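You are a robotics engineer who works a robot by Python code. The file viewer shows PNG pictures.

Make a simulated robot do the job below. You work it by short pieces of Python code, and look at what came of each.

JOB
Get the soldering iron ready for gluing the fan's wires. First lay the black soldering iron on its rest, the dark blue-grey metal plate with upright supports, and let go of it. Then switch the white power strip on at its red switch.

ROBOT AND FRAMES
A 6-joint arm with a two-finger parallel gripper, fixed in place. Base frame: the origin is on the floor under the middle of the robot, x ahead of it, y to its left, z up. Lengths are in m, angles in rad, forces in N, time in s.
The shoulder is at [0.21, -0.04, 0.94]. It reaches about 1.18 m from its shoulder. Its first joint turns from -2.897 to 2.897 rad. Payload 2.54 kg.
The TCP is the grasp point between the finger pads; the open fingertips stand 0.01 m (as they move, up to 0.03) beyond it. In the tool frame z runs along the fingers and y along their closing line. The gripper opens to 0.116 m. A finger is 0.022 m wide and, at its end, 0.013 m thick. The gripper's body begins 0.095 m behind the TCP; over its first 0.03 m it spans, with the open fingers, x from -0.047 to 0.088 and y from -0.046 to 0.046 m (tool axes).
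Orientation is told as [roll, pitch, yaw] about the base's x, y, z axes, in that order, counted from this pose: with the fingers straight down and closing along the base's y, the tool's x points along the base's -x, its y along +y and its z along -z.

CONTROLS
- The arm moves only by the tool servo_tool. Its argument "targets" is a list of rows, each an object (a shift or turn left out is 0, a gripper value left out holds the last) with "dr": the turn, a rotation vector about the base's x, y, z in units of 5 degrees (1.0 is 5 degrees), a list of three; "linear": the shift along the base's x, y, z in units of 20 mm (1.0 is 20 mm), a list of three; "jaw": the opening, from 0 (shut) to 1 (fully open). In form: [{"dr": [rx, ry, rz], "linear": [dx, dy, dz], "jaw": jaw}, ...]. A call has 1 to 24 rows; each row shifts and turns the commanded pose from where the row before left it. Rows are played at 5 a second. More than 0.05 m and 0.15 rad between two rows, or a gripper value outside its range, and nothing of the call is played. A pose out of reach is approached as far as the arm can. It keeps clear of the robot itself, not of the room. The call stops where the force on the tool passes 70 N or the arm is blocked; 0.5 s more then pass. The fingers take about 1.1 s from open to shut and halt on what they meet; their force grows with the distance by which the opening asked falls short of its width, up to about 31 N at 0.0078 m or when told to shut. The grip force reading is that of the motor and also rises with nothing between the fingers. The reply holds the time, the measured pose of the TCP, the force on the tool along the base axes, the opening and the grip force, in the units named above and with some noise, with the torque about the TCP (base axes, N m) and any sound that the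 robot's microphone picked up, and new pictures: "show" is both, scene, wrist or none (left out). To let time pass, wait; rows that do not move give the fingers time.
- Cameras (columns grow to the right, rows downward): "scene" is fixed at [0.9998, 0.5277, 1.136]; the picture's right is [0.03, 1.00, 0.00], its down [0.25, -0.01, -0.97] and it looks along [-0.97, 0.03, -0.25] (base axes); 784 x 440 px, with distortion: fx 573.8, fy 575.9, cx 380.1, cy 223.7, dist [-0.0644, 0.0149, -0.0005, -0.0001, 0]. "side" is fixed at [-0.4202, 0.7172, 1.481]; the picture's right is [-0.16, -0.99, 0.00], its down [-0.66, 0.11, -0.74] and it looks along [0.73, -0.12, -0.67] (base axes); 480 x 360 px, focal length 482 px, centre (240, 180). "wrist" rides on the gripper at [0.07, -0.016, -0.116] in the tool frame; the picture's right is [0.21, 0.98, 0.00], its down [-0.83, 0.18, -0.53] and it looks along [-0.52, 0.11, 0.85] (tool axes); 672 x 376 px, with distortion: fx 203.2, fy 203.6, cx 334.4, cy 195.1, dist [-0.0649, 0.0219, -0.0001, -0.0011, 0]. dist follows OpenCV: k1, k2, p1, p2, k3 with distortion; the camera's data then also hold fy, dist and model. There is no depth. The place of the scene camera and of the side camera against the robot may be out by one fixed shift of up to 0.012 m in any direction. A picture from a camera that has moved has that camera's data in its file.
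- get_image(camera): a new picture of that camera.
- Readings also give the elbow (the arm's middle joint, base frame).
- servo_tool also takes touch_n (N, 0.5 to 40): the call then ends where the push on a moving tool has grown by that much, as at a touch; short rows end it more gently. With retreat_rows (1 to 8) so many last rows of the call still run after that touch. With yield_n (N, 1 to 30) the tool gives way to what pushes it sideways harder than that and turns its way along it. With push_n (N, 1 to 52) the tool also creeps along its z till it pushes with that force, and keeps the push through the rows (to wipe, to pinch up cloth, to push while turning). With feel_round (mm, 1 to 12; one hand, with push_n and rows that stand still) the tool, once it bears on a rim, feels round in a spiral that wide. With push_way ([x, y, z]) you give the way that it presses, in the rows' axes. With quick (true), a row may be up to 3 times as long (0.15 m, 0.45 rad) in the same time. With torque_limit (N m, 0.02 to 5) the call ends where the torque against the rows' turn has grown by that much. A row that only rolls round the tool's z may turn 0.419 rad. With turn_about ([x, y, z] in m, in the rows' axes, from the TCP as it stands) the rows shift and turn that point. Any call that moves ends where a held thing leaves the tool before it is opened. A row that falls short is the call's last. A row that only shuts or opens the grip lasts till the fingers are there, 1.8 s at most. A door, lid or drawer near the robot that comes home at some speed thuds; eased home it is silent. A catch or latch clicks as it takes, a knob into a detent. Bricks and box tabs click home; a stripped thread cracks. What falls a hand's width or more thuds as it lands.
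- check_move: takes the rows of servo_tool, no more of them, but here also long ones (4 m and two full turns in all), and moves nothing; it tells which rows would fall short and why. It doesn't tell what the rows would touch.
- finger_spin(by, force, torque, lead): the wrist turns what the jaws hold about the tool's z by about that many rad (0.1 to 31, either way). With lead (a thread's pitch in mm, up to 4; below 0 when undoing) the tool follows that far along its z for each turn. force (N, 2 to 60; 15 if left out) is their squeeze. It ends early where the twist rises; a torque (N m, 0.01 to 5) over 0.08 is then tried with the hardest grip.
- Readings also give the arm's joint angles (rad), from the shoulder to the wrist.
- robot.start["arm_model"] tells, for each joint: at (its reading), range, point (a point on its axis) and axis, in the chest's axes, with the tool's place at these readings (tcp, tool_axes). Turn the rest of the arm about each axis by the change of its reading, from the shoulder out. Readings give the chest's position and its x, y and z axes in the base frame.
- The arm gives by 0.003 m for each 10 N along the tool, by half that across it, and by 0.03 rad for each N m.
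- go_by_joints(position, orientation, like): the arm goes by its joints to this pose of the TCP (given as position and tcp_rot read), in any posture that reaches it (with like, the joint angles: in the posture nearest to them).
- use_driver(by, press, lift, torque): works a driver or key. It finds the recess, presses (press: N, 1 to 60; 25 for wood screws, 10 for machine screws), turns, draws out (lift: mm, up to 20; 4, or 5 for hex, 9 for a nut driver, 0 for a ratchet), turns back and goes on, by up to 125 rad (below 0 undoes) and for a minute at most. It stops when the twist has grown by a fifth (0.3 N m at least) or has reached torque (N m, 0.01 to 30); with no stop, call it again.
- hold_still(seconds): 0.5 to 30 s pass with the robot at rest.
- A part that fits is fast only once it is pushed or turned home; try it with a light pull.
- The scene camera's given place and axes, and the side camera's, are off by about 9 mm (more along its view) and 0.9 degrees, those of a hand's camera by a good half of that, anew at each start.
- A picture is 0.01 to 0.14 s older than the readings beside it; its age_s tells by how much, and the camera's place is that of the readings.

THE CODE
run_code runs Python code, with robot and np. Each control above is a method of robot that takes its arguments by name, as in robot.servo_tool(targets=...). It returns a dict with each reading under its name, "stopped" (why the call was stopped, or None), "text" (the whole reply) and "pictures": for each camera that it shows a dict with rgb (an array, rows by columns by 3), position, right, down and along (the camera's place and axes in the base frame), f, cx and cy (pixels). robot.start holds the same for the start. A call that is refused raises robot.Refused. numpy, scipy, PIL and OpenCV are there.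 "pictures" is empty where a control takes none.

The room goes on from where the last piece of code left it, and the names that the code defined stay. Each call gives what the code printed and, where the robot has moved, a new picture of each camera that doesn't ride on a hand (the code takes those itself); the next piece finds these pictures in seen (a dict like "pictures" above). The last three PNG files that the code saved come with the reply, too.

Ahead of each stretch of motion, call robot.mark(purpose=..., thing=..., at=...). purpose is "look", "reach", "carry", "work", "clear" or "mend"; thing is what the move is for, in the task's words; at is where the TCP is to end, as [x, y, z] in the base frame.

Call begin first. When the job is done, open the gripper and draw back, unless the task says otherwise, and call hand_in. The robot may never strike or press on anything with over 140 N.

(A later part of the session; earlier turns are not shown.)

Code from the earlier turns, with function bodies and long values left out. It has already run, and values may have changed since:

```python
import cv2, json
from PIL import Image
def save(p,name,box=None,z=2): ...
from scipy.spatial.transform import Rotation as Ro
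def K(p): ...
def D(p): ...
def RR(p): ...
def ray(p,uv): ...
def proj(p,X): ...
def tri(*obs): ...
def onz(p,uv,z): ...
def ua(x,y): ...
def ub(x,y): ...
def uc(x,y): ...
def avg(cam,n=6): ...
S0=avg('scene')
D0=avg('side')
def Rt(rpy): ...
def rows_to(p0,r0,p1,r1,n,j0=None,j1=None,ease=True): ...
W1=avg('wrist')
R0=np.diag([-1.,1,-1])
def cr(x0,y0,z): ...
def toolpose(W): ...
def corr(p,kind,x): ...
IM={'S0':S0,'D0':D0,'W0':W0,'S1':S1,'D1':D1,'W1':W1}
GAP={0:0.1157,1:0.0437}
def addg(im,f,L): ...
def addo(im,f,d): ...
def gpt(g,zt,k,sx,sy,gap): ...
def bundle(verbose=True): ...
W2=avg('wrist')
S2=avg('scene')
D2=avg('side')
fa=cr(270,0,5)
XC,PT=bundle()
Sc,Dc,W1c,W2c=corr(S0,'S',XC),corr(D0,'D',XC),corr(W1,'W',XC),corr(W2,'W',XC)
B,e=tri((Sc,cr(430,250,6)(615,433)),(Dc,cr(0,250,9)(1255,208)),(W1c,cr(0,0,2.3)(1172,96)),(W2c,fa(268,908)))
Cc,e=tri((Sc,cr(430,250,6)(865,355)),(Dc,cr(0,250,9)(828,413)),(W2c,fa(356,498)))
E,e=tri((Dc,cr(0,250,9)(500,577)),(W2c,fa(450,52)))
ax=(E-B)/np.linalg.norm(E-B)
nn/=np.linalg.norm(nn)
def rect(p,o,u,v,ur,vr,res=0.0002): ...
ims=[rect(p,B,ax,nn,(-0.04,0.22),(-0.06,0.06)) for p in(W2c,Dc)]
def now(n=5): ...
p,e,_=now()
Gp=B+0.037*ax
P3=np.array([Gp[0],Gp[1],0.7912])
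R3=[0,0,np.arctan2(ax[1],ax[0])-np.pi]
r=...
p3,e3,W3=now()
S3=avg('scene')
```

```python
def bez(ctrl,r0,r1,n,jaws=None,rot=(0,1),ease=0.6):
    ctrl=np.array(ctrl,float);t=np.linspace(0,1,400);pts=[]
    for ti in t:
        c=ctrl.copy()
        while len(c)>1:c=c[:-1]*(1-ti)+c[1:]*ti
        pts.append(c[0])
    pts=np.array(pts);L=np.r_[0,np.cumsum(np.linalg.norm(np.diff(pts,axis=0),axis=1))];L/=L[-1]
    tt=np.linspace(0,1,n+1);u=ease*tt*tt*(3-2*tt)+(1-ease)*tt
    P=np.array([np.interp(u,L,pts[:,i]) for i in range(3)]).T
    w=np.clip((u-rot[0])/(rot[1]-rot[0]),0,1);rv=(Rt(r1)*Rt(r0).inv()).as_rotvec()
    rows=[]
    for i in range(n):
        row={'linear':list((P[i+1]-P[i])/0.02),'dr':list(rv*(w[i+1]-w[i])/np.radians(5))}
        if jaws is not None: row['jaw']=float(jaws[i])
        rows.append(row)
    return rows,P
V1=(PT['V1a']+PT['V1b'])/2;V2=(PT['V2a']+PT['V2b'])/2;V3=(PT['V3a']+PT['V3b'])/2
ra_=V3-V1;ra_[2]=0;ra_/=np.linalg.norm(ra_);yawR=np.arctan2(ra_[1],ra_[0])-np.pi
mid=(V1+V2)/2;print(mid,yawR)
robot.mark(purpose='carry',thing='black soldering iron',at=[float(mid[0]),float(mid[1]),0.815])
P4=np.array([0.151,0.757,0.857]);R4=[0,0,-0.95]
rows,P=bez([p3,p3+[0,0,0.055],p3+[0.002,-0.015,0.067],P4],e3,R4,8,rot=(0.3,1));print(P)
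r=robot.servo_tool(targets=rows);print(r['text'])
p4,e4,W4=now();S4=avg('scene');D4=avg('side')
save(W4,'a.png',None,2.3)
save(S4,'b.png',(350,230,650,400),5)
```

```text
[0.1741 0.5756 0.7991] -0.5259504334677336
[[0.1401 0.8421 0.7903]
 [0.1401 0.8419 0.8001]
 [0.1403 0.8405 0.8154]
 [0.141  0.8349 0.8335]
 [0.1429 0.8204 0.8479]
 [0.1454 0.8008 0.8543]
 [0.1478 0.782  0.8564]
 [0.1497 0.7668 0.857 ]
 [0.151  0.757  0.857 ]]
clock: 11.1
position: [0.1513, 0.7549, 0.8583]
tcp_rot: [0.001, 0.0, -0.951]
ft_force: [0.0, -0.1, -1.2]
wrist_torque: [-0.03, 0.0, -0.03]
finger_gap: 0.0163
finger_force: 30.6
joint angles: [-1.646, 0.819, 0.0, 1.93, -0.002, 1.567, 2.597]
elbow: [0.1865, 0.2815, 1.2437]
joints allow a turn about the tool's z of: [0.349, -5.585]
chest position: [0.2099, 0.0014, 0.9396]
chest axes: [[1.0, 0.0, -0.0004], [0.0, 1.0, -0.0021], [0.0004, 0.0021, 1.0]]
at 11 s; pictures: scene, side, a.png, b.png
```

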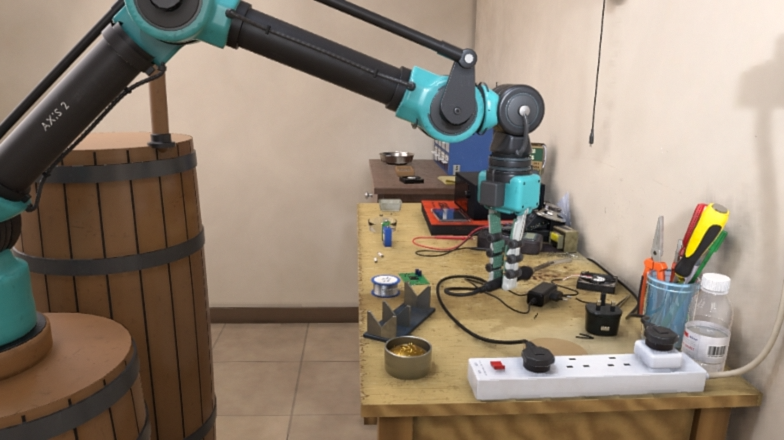

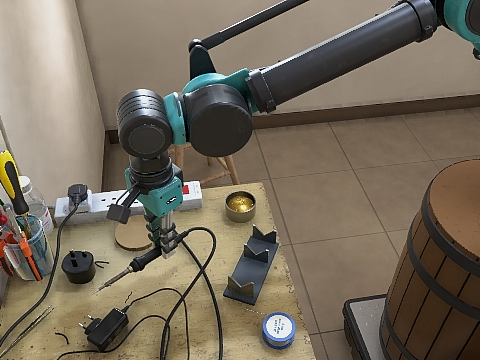

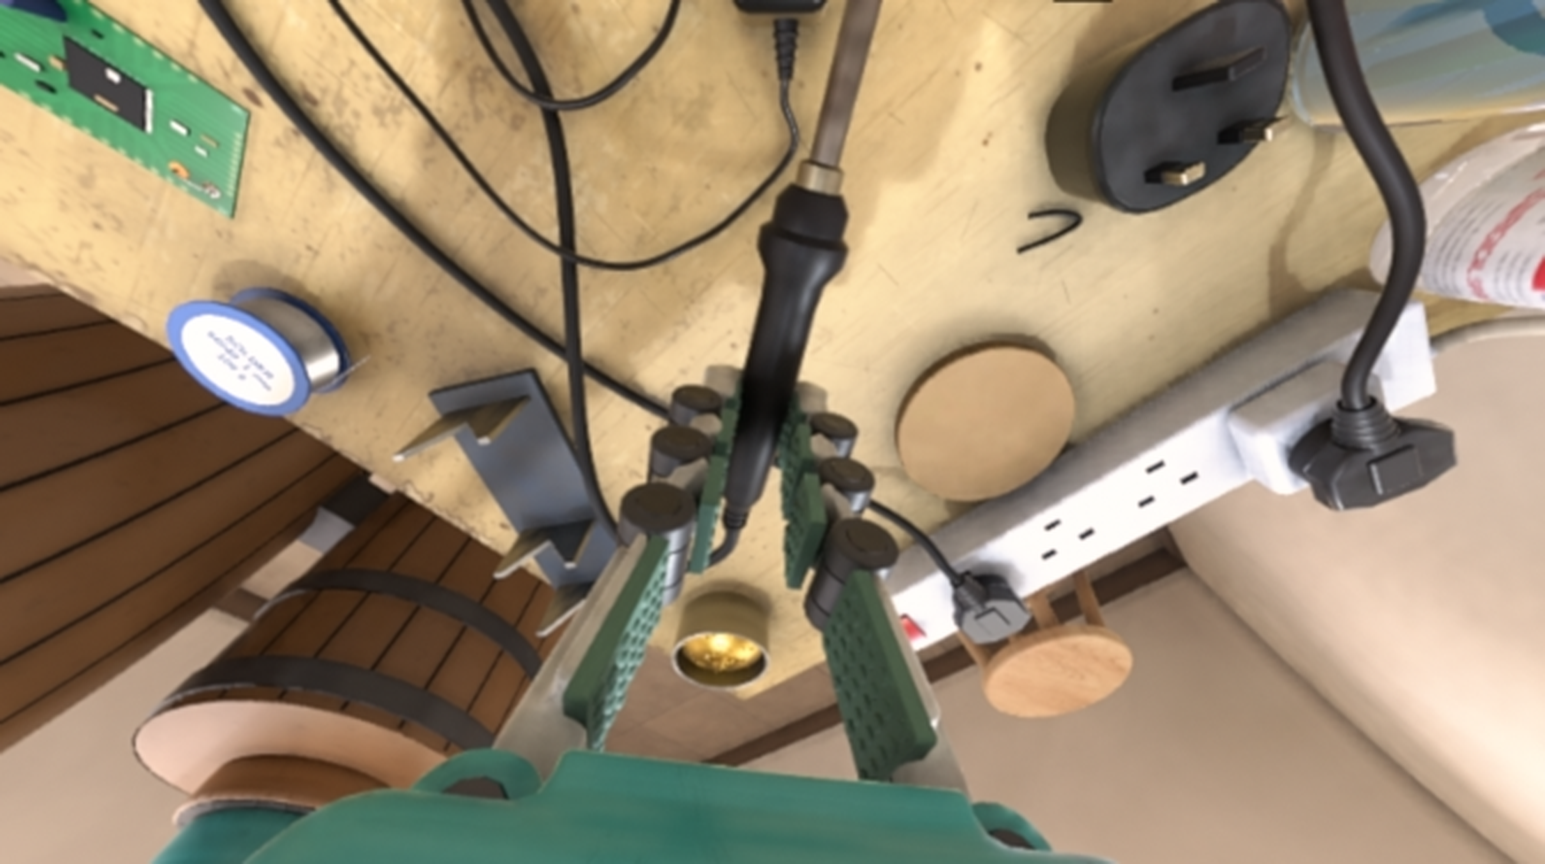

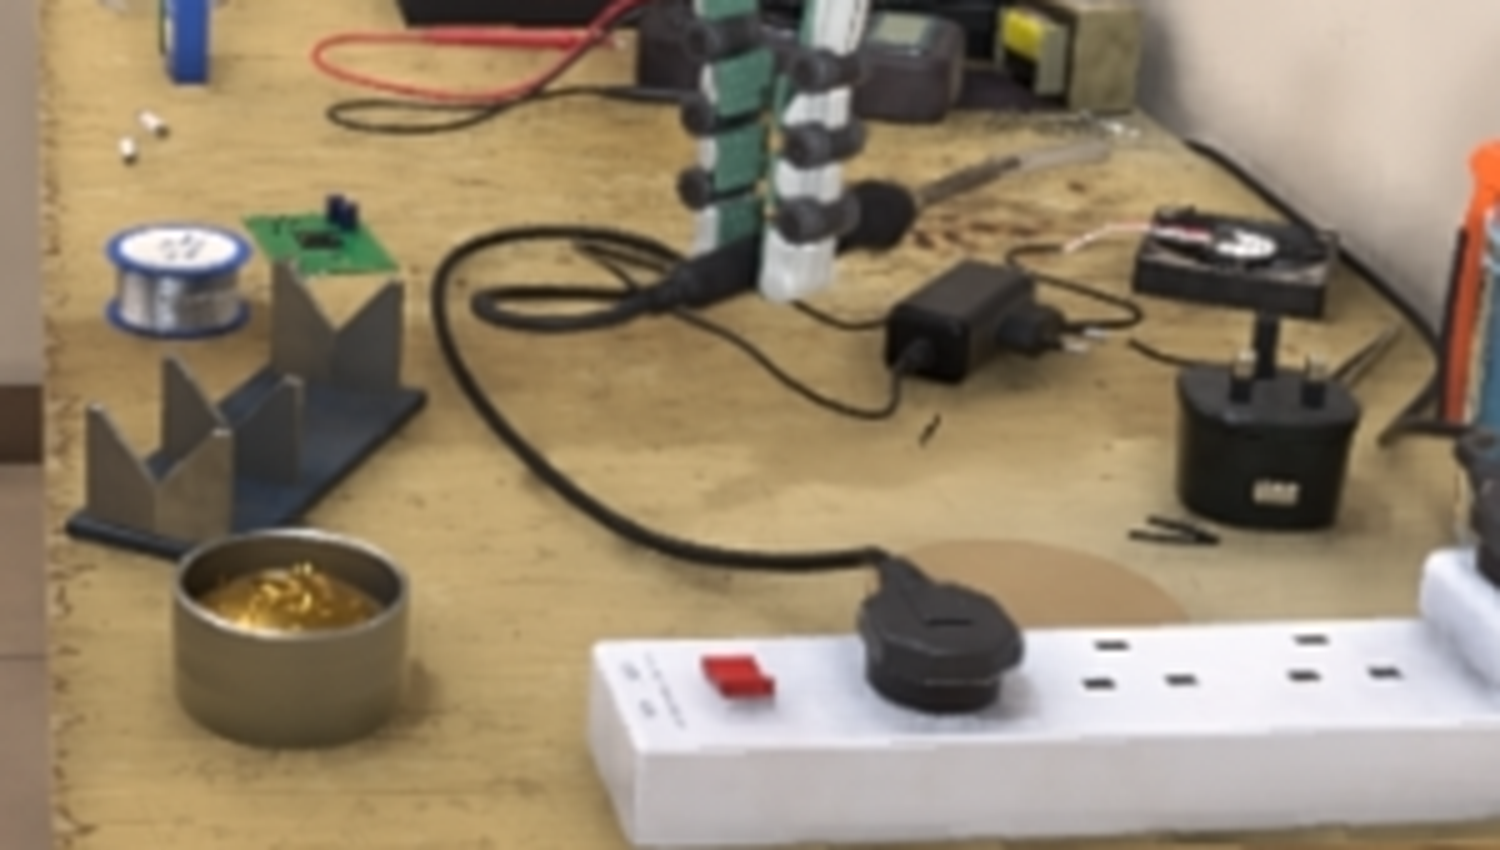

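```python
W4c=corr(W4,'W',XC);D4c=corr(D4,'D',XC);S4c=corr(S4,'S',XC)
f23=cr(0,0,2.3)
wc=np.array([f23(*q) for q in [(612,530),(590,480),(578,420),(572,340),(567,260),(558,160),(548,100),(525,45),(495,0)]])
wd=np.array([np.interp(np.linspace(0,len(wc)-1,300),range(len(wc)),wc[:,i]) for i in(0,1)]).T
for uv in [(213,250),(204,267),(192,284),(180,301),(168,320),(164,340)]:
    best=min((tri((D4c,uv),(W4c,tuple(w))) for w in wd),key=lambda t:t[1][0]);print(uv,best[0],round(best[1][0],4))
save(D4,'a.png',(80,210,300,360),6.5)
save(S4,'b.png',(430,235,590,315),9)
save(W4,'c.png',(280,0,400,250),4)
```

```text
(213, 250) [0.1443 0.6687 0.8149] 0.0001
(204, 267) [0.1151 0.6887 0.807 ] 0.0
(192, 284) [0.0898 0.7131 0.7971] 0.0001
(180, 301) [0.0656 0.7365 0.7873] 0.0001
(168, 320) [0.0386 0.7596 0.7772] 0.0
(164, 340) [0.011  0.769  0.7638] 0.0
at 11 s; pictures: a.png, b.png, c.png
```

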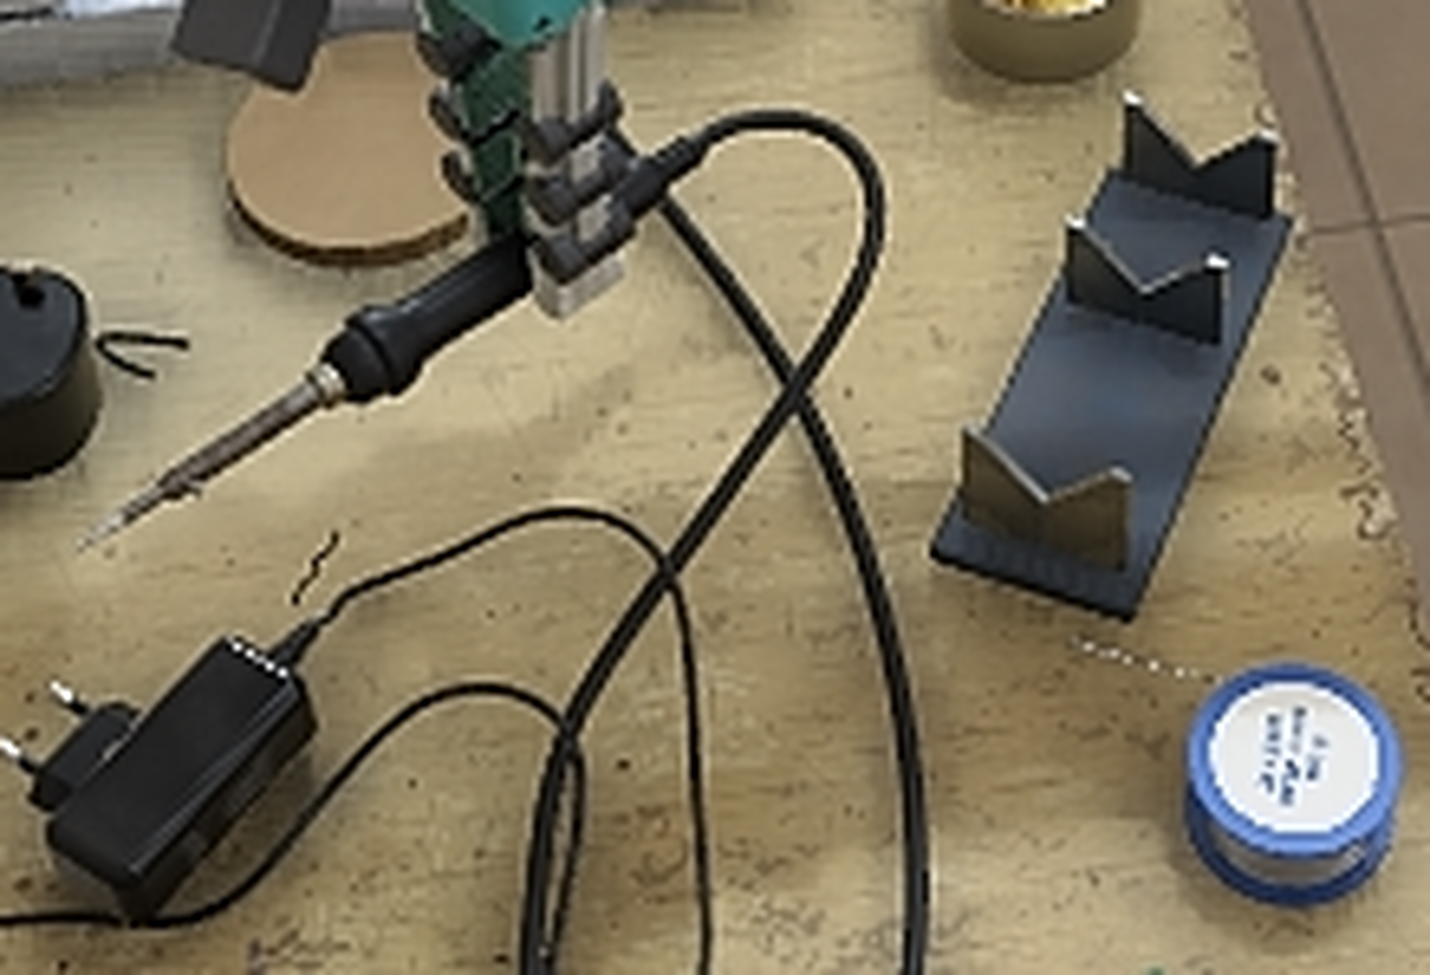

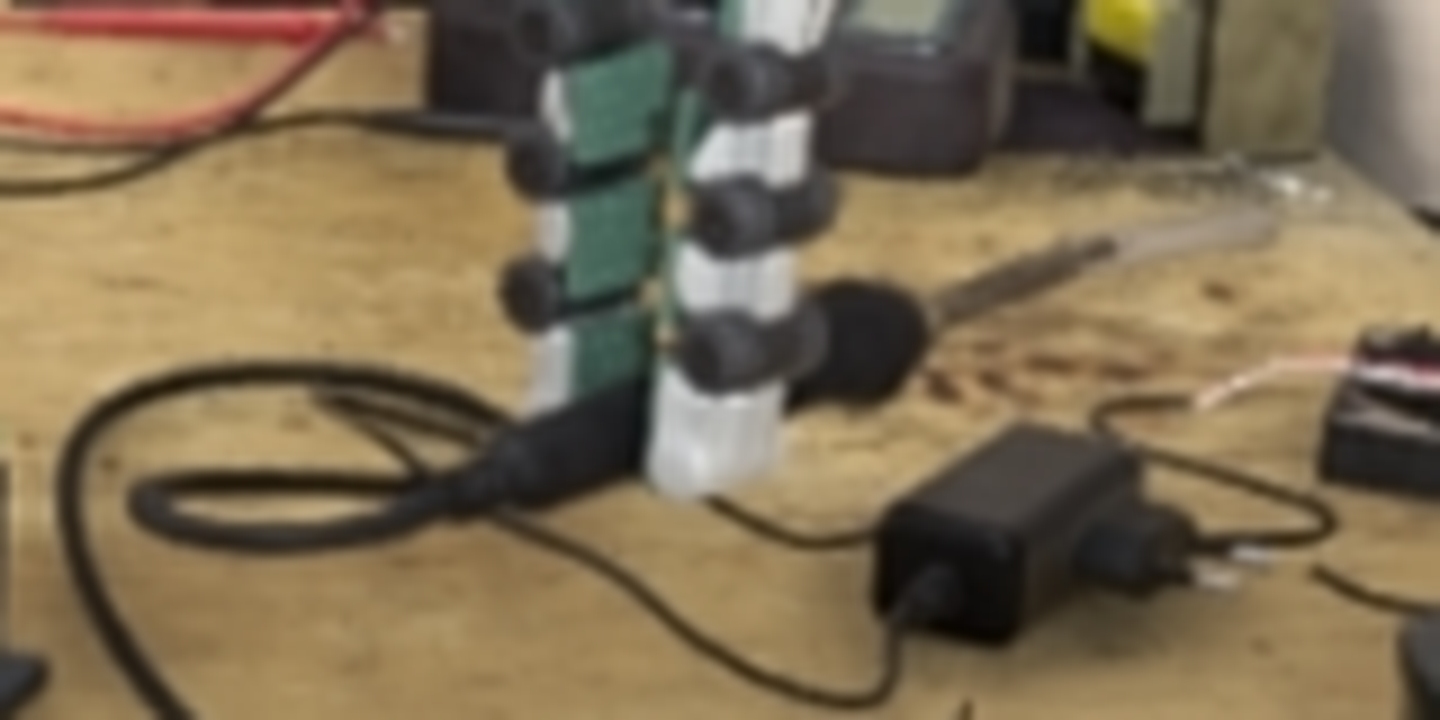

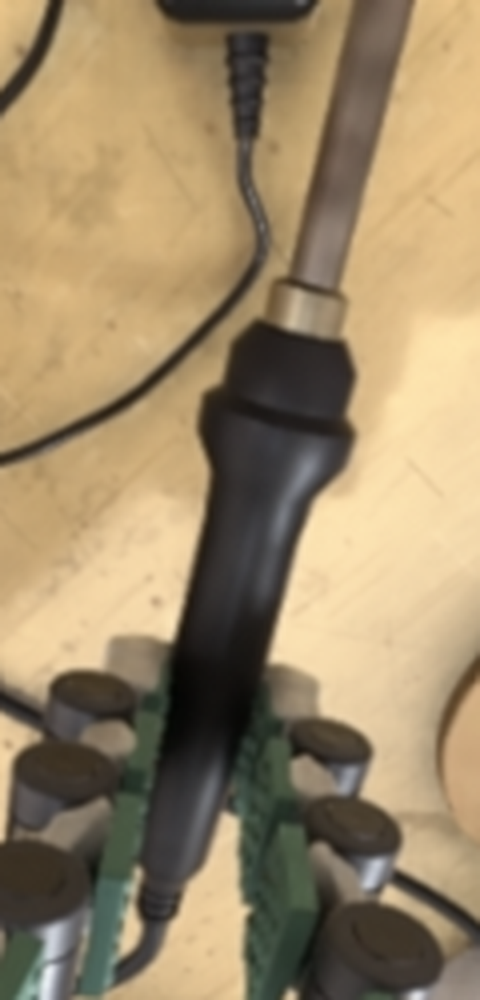

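```python
fd=cr(80,210,6.5);fs=cr(430,235,9);fw=cr(280,0,4)
B4,e=tri((S4c,fs(512,470)),(W4c,fw(168,862)),(D4c,fd(668,168)));print(B4,np.round(e,4))
C4,e=tri((S4c,fs(856,342)),(W4c,fw(277,430)),(D4c,fd(380,348)));print(C4,np.round(e,4))
E4,e=tri((S4c,fs(1078,257)),(D4c,fd(166,484)));print(E4,np.round(e,4))
R4m=Rt(e4).as_matrix()@R0;R3m=Rt(e3).as_matrix()@R0
for a_,b_ in((B4,B),(C4,Cc),(E4,E)): print(R4m.T@(a_-p4),R3m.T@(b_-p3))
tilt=np.radians(3.0)
R5=(Ro.from_rotvec(np.cross([0,0,1],ra_)*tilt)*Rt([0,0,yawR])).as_euler('xyz')
R5m=Rt(R5).as_matrix()@R0
print('iron axis',R5m@np.array([np.cos(tilt),0,-np.sin(tilt)]),ra_)
hold=np.array([0,0,0.0245])
P5=np.array([mid[0],mid[1],0.822])-R5m@hold
rows,P=bez([p4,p4+[0.006,-0.05,0.05],P5+[0,0,0.07],P5],e4,R5,11,rot=(0,0.8));print(P)
print(robot.check_move(targets=rows)['text'])
r=robot.servo_tool(targets=rows);print(r['text'])
p5,e5,W5=now();S5=avg('scene');D5=avg('side');print(P5,R5,p5,e5)
save(W5,'a.png',None,2.3)
save(S5,'b.png',(330,240,490,360),8)
save(D5,'c.png',(160,190,330,360),6)
```

```text
[0.1733 0.7241 0.8312] [0.0021 0.0023 0.0038]
[0.1199 0.8007 0.8361] [0.0008 0.0003 0.001 ]
[0.083  0.8539 0.8397] [0.0012 0.0012]
[-0.0398 -0.0008  0.0255] [-0.0371 -0.0008  0.0257]
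[0.0536 0.0004 0.0206] [ 0.0551 -0.0005  0.0205]
[0.1183 0.0014 0.017 ] [ 0.1199 -0.0015  0.0172]
iron axis [-0.8648  0.502  -0.    ] [-0.8648  0.502   0.    ]
[[0.1507 0.7568 0.8567]
 [0.1517 0.7487 0.8639]
 [0.1533 0.7353 0.8731]
 [0.1555 0.7172 0.8822]
 [0.1582 0.6953 0.8899]
 [0.1613 0.6708 0.895 ]
 [0.1644 0.6454 0.8965]
 [0.1675 0.6206 0.8937]
 [0.1702 0.599  0.8856]
 [0.1721 0.5839 0.8722]
 [0.1729 0.5774 0.8574]
 [0.173  0.5762 0.8465]]
every row is in reach
clock: 13.7
position: [0.1706, 0.5759, 0.8476]
tcp_rot: [-0.001, -0.05, -0.528]
ft_force: [-0.2, -0.2, -0.5]
wrist_torque: [0.01, 0.01, -0.01]
finger_gap: 0.0163
finger_force: 31.0
joint angles: [-1.651, 0.489, 0.0, 2.224, -0.04, 1.6, 2.178]
elbow: [0.1917, 0.1697, 1.3331]
joints allow a turn about the tool's z of: [0.698, -5.061]
chest position: [0.2113, 0.002, 0.9388]
chest axes: [[1.0, 0.0, -0.0004], [0.0, 1.0, -0.0016], [0.0004, 0.0016, 1.0]]
[0.173  0.5762 0.8465] [-0.     -0.0524 -0.526 ] [0.1707 0.5766 0.8467] [-0.0029 -0.0507 -0.5291]
at 14 s; pictures: scene, side, a.png, b.png, c.png
```

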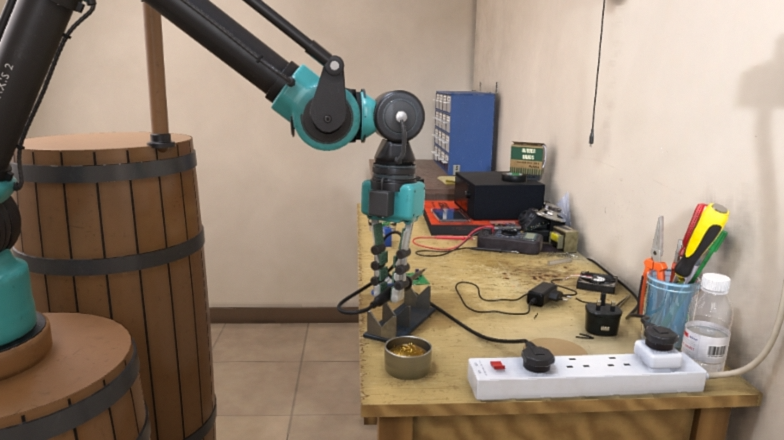

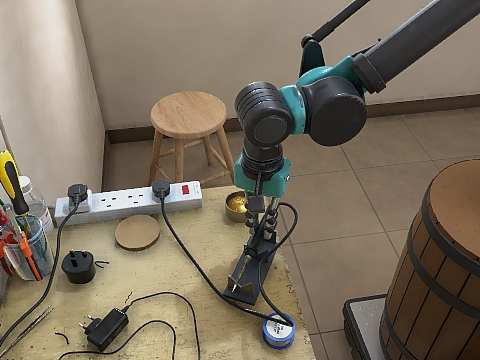

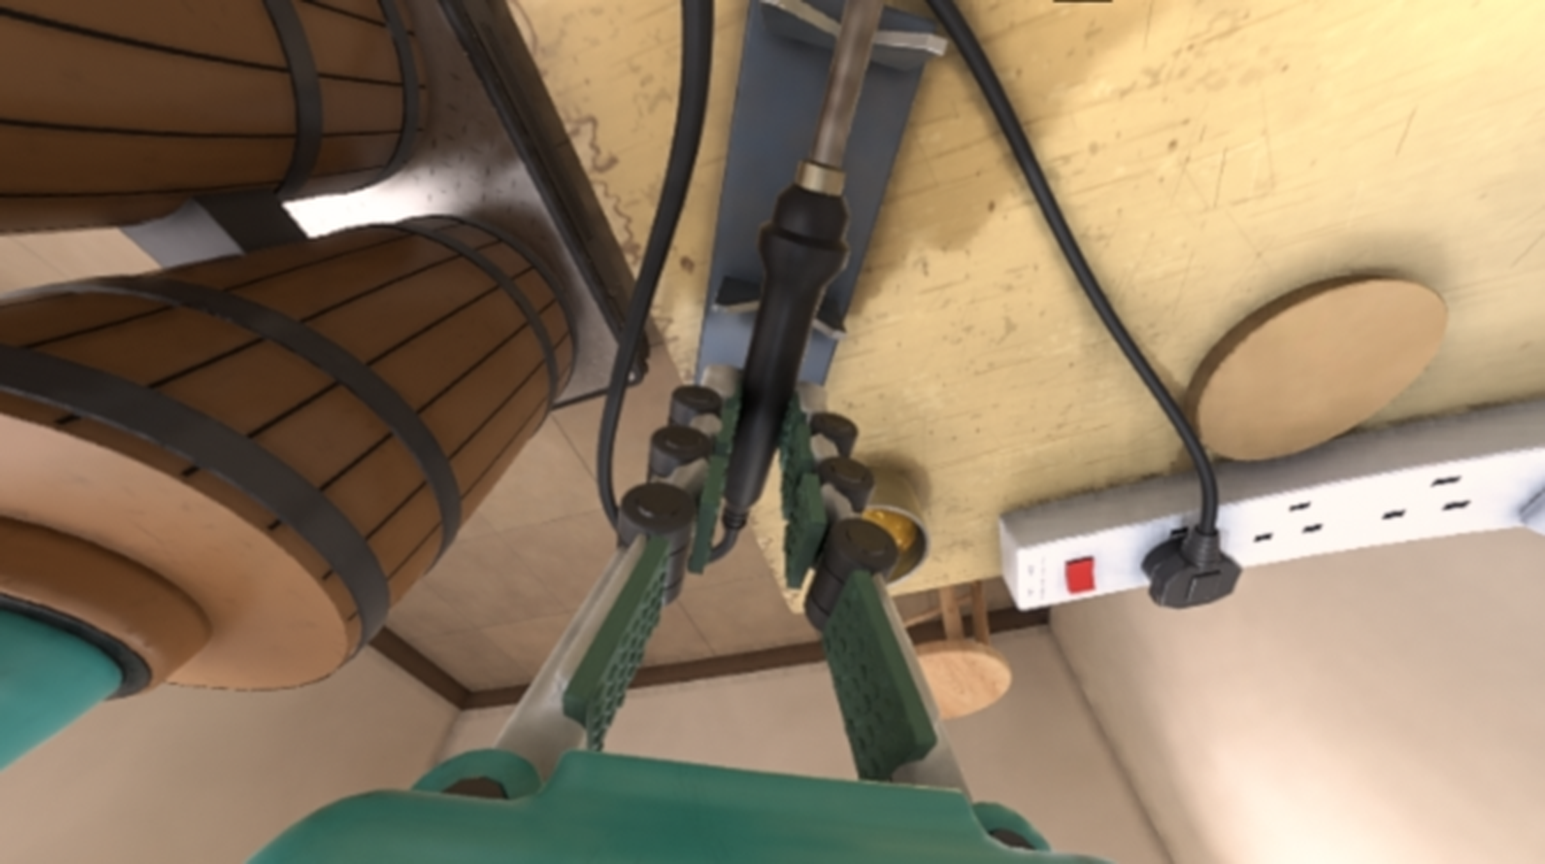

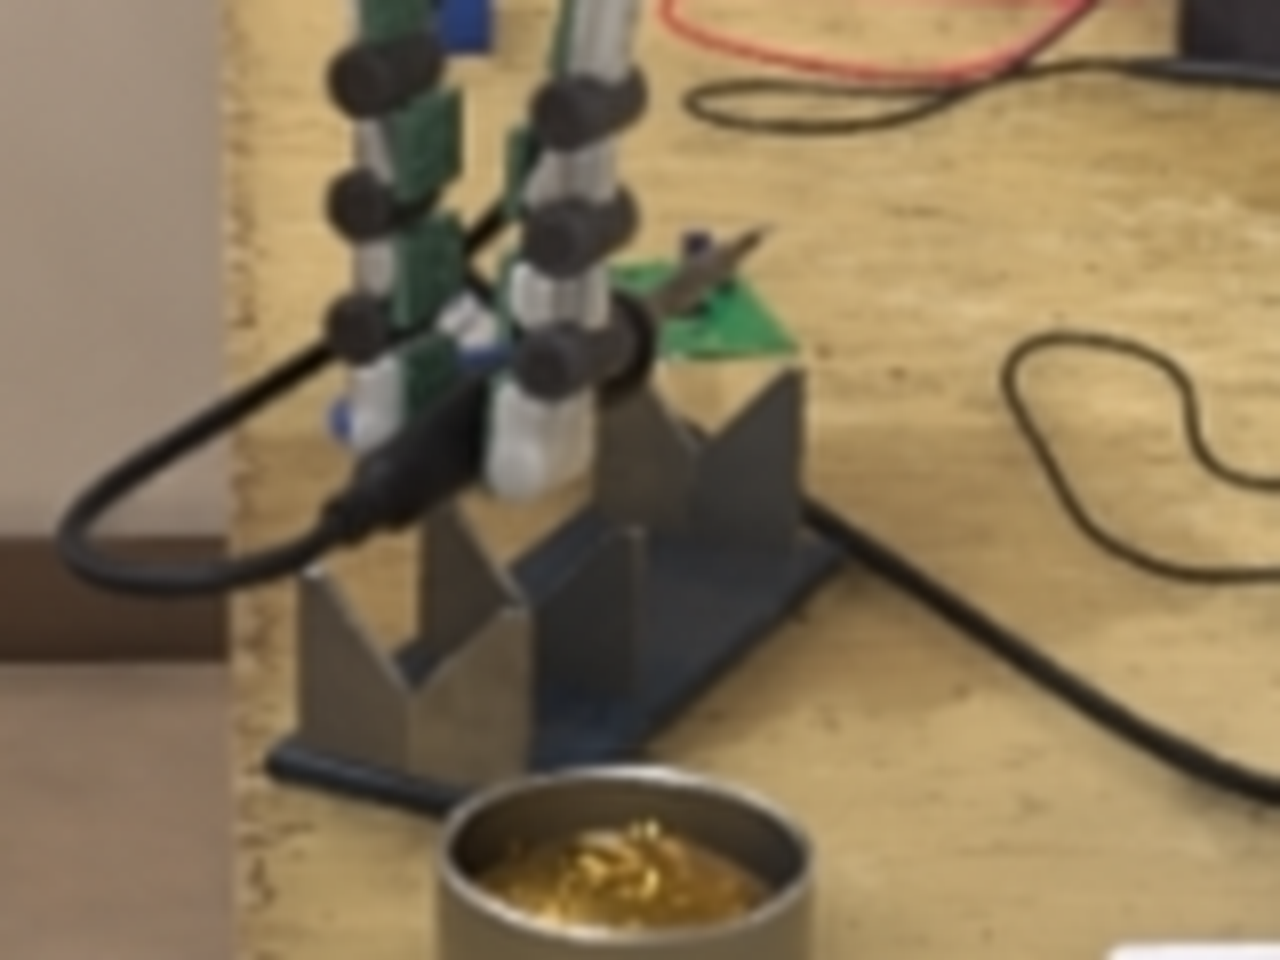

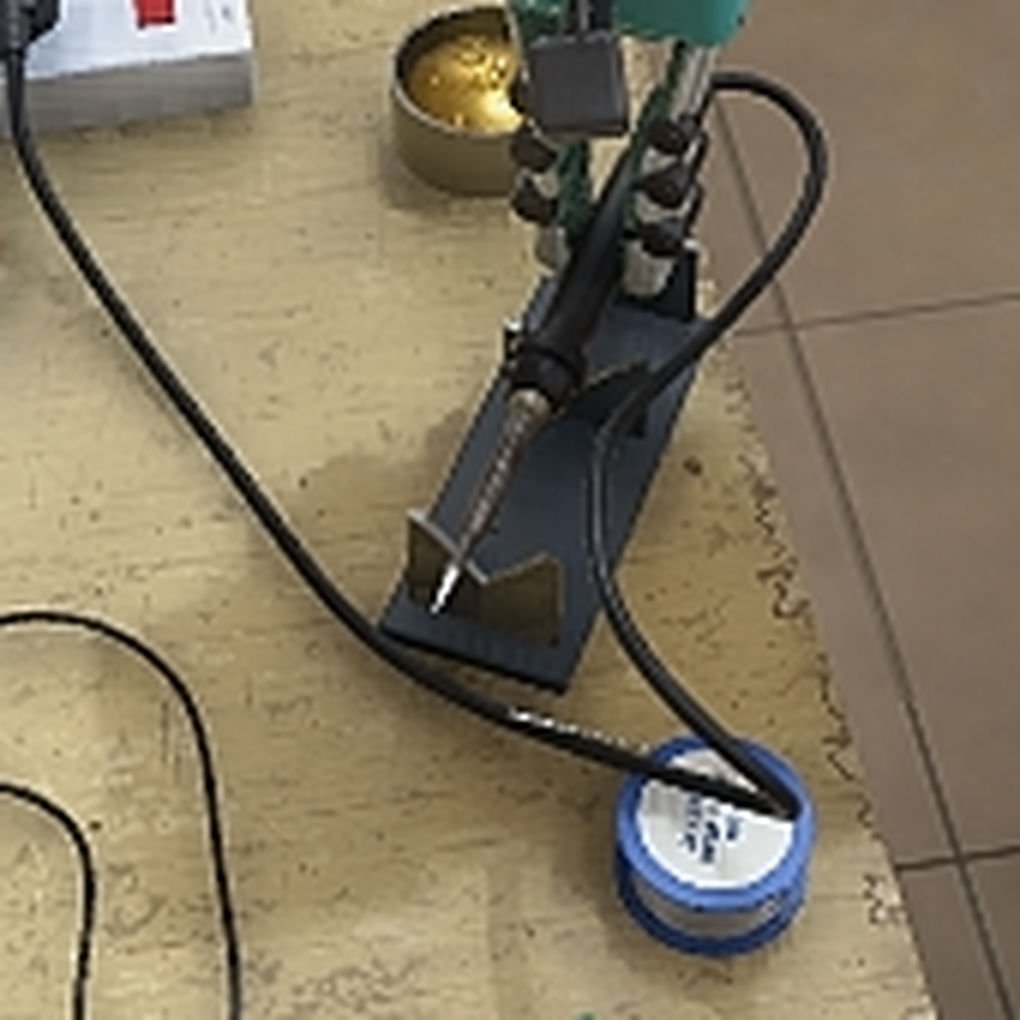

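```python
W5c=corr(W5,'W',XC);D5c=corr(D5,'D',XC);S5c=corr(S5,'S',XC)
def over(p,name,box,z,pts):
    im=np.array(Image.fromarray(p['rgb']).crop(box).resize((int((box[2]-box[0])*z),int((box[3]-box[1])*z)),Image.LANCZOS))
    for X,col in pts:
        for u in proj(p,X):
            cv2.circle(im,(int(round((u[0]-box[0]+.5)*z-.5)),int(round((u[1]-box[1]+.5)*z-.5))),3,col,-1)
    Image.fromarray(im).save(name)
Rm=Rt(e5).as_matrix()@R0
def ironpts(p,Rm): return np.array([p+Rm@np.array([x,0,0.0236-x*0.054]) for x in(-0.038,-0.025,0,0.025,0.054,0.07,0.09,0.107,0.119,0.145)])
I=ironpts(p5,Rm);print(I)
Vs=np.array([PT[k] for k in PT if k[0]=='V' or k in('knot','e1','l1','r1','e2')])
L=[(Vs,(255,0,0)),(I,(0,255,0))]
over(W5c,'a.png',(270,0,430,250),4.5,L);over(S5c,'b.png',(350,255,450,350),10,L);over(D5c,'c.png',(210,205,290,310),10,L)
nr=np.cross([0,0,1],ra_)
print('lateral',(I-V1)@nr,'along',(I-V1)@ra_)
```

```text
[[0.2045 0.5568 0.823 ]
 [0.1933 0.5633 0.8231]
 [0.1717 0.576  0.8232]
 [0.1501 0.5886 0.8232]
 [0.125  0.6033 0.8233]
 [0.1112 0.6114 0.8234]
 [0.0939 0.6215 0.8235]
 [0.0792 0.6301 0.8235]
 [0.0688 0.6362 0.8236]
 [0.0463 0.6493 0.8236]]
lateral [0.001  0.001  0.0009 0.0008 0.0007 0.0007 0.0006 0.0005 0.0005 0.0004] along [-0.0106  0.0024  0.0274  0.0525  0.0815  0.0975  0.1176  0.1346  0.1466
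  0.1726]
at 14 s; pictures: a.png, b.png, c.png
```

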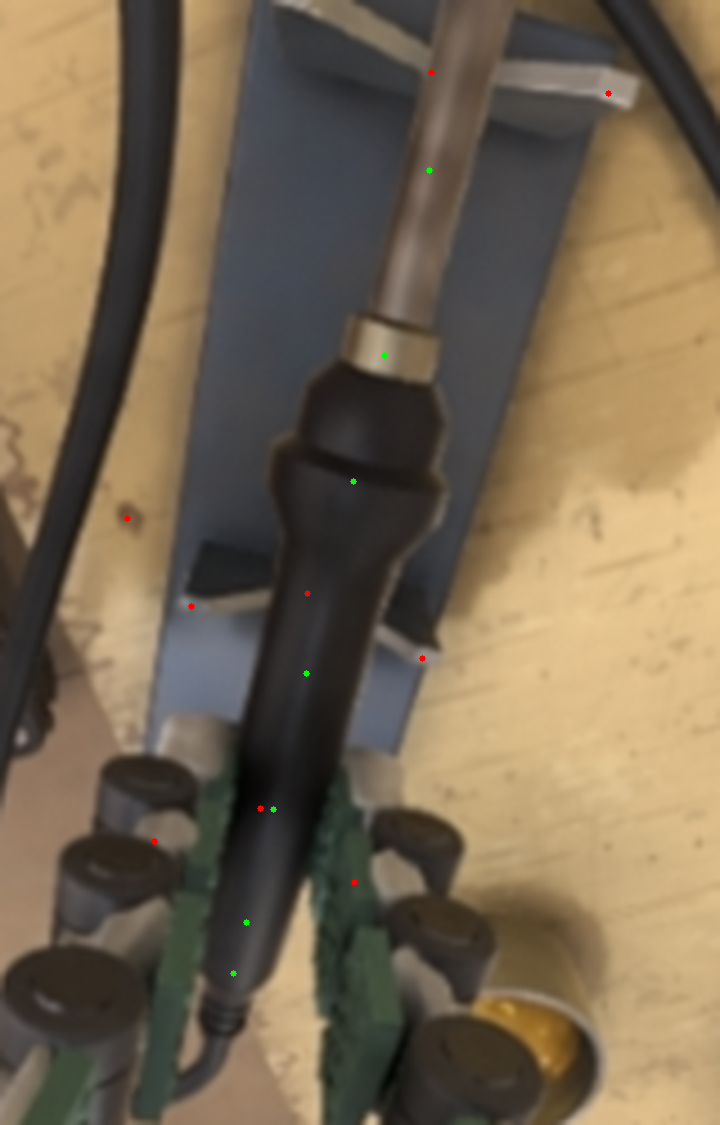

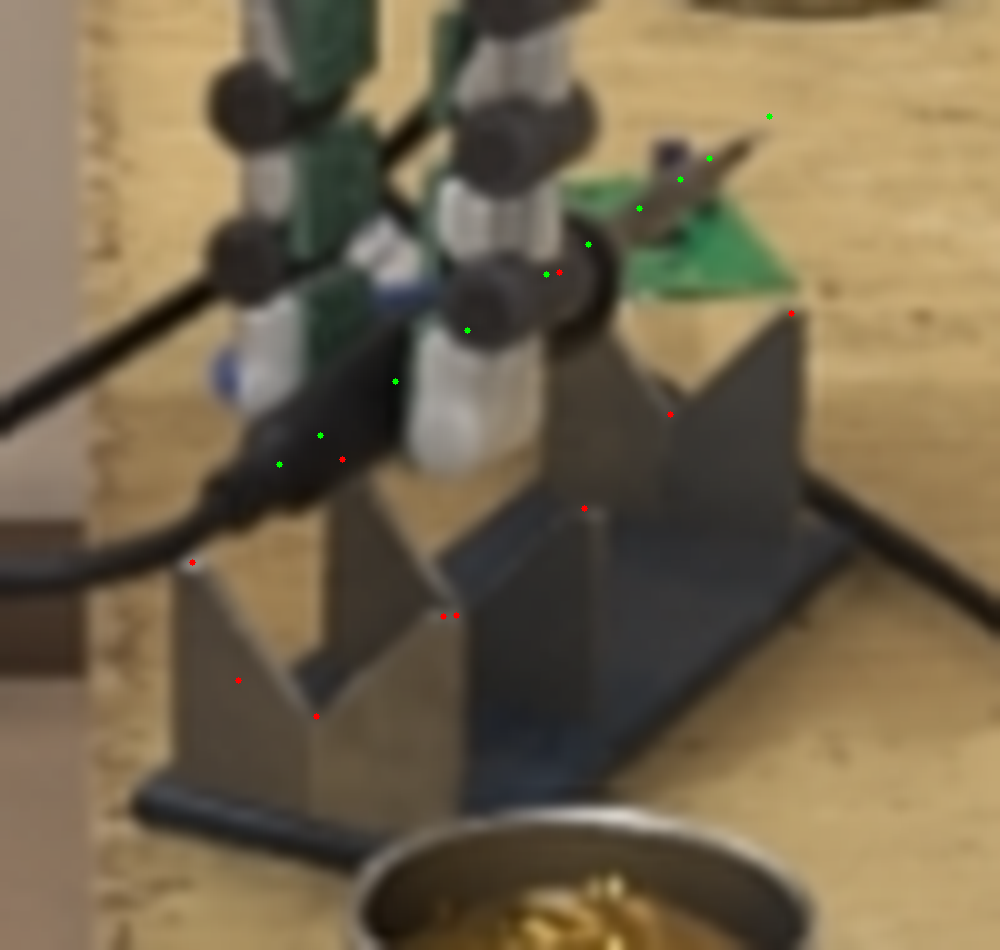

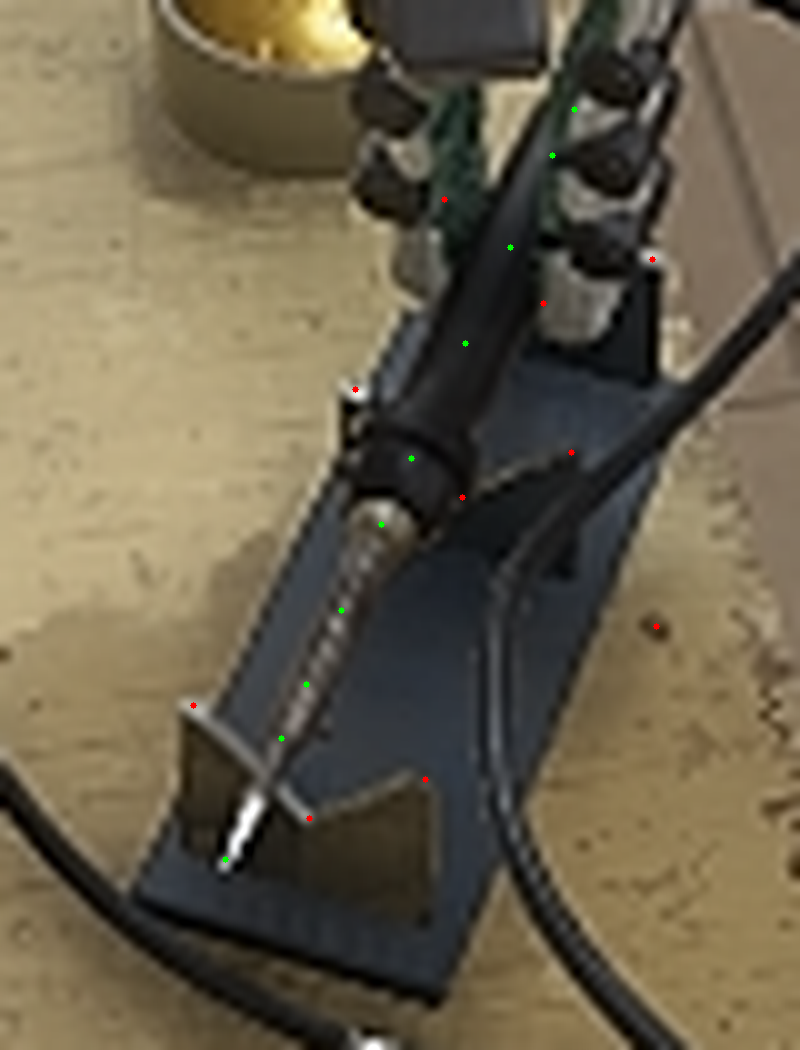

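```python
robot.mark(purpose='carry',thing='black soldering iron',at=[0.173,0.576,0.814])
sh=-0.002*ra_-0.0007*nr
dz=[.005]*5+[.003,.002]+[.001]*8
rows=[{'linear':list((np.array([0,0,-d])+(sh/4 if i<4 else 0))/0.02)} for i,d in enumerate(dz)]
r=robot.servo_tool(targets=rows,touch_n=2.0);print(r['text'])
p6,e6,W6=now();S6=avg('scene');D6=avg('side');print(p6,e6)
save(W6,'a.png',None,2.3)
save(S6,'b.png',(330,250,470,360),8)
save(D6,'c.png',(190,200,320,360),6)
```

```text
clock: 16.3
position: [0.1739, 0.5748, 0.8155]
tcp_rot: [-0.001, -0.05, -0.528]
ft_force: [1.2, 1.3, -0.4]
wrist_torque: [0.0, -0.01, -0.01]
finger_gap: 0.0163
finger_force: 30.6
joint angles: [-1.646, 0.531, 0.0, 2.295, -0.04, 1.6, 2.175]
elbow: [0.1917, 0.1849, 1.3216]
joints allow a turn about the tool's z of: [0.698, -5.061]
chest position: [0.2113, 0.002, 0.9388]
chest axes: [[1.0, 0.0, -0.0004], [0.0, 1.0, -0.0016], [0.0004, 0.0016, 1.0]]
stopped in row 11: the force on the tool changed by as much as was asked; the commanded pose now lies on the row's line, as far along as the tool got
[0.1731 0.5735 0.8147] [-0.0016 -0.0535 -0.5285]
at 16 s; pictures: scene, side, a.png, b.png, c.png
```

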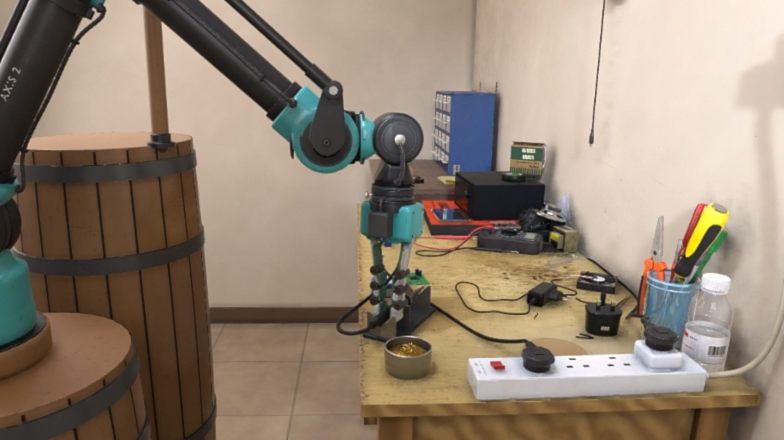

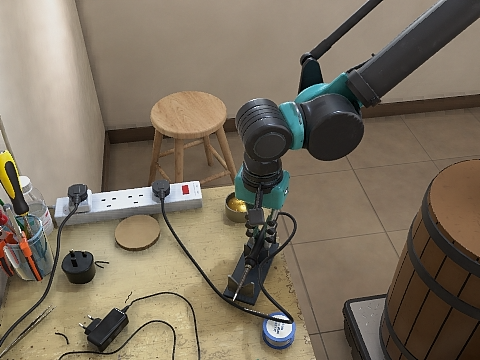

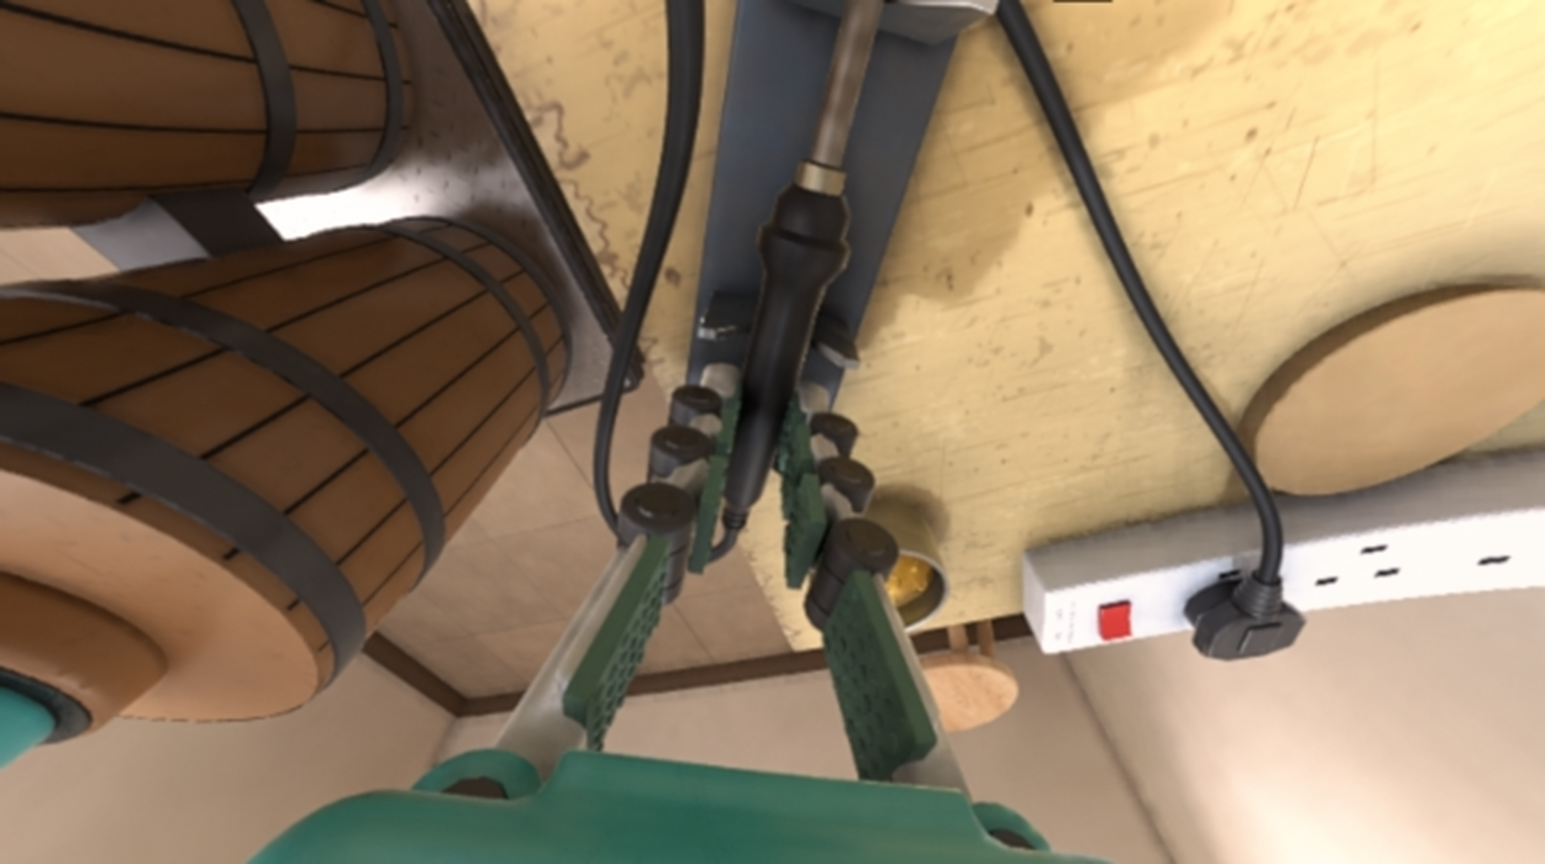

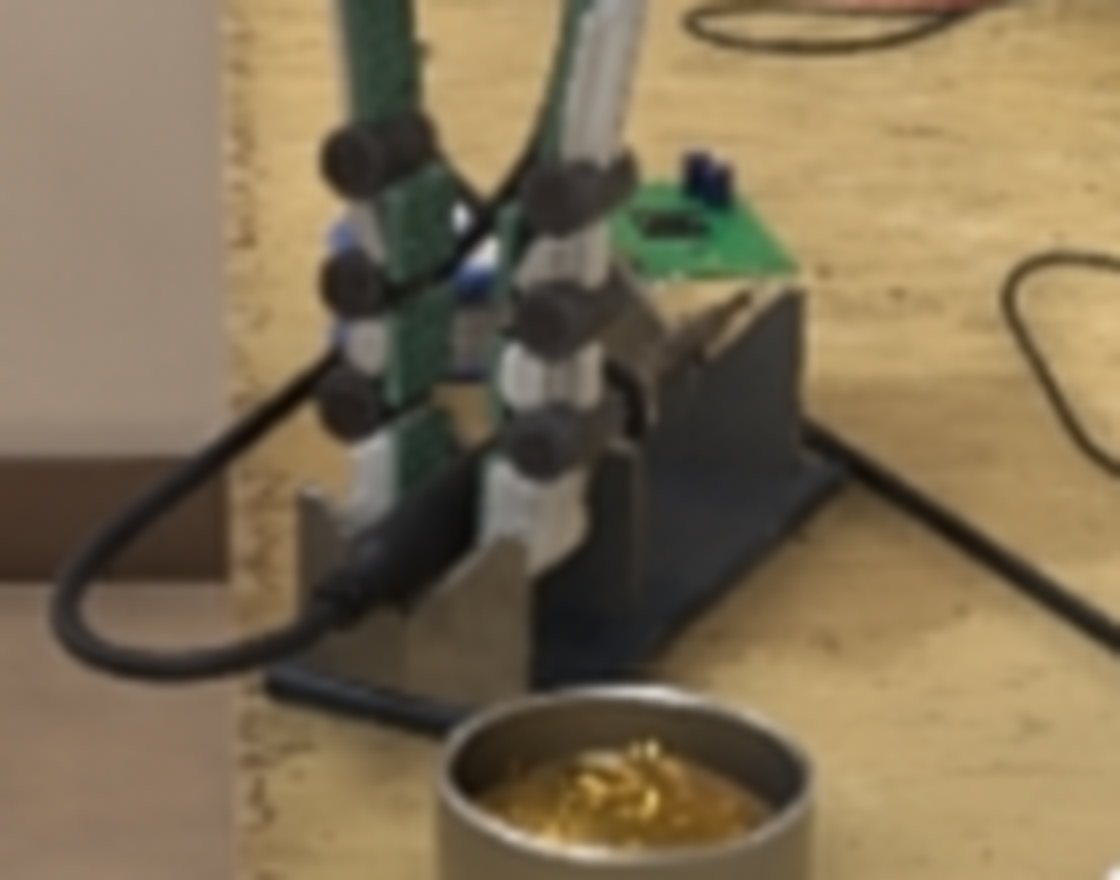

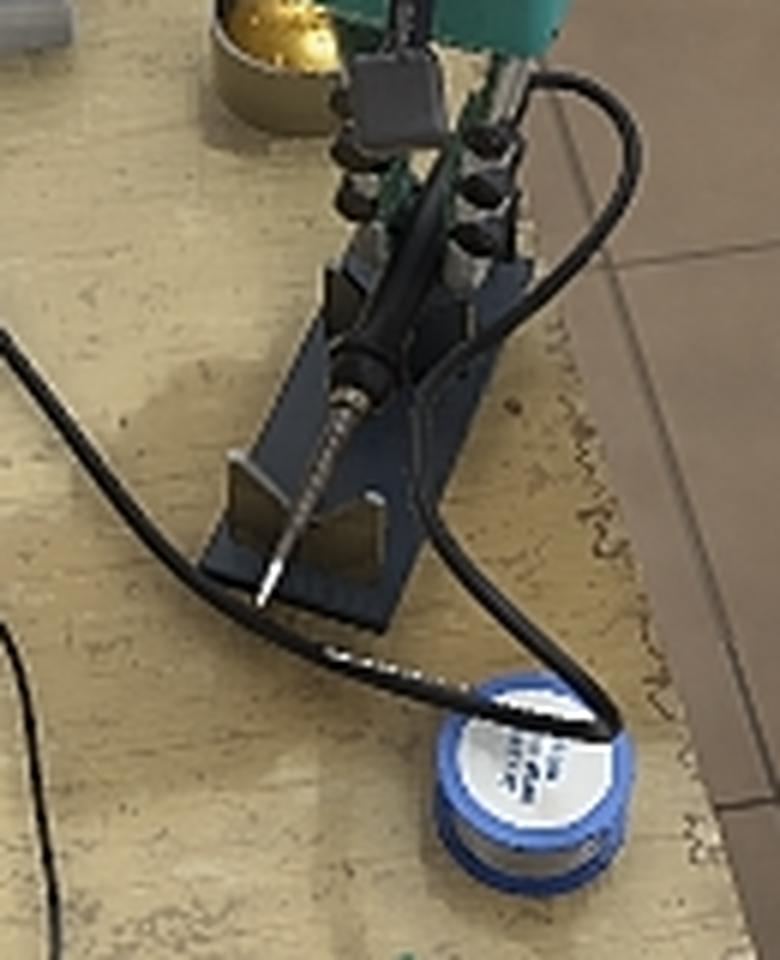

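```python
save(W6,'a.png',(465,252,505,288),22)
save(S6,'b.png',(480,352,516,380),26)
save(D0,'c.png',(172,177,200,203),28)
```

```text
at 16 s; pictures: a.png, b.png, c.png
```

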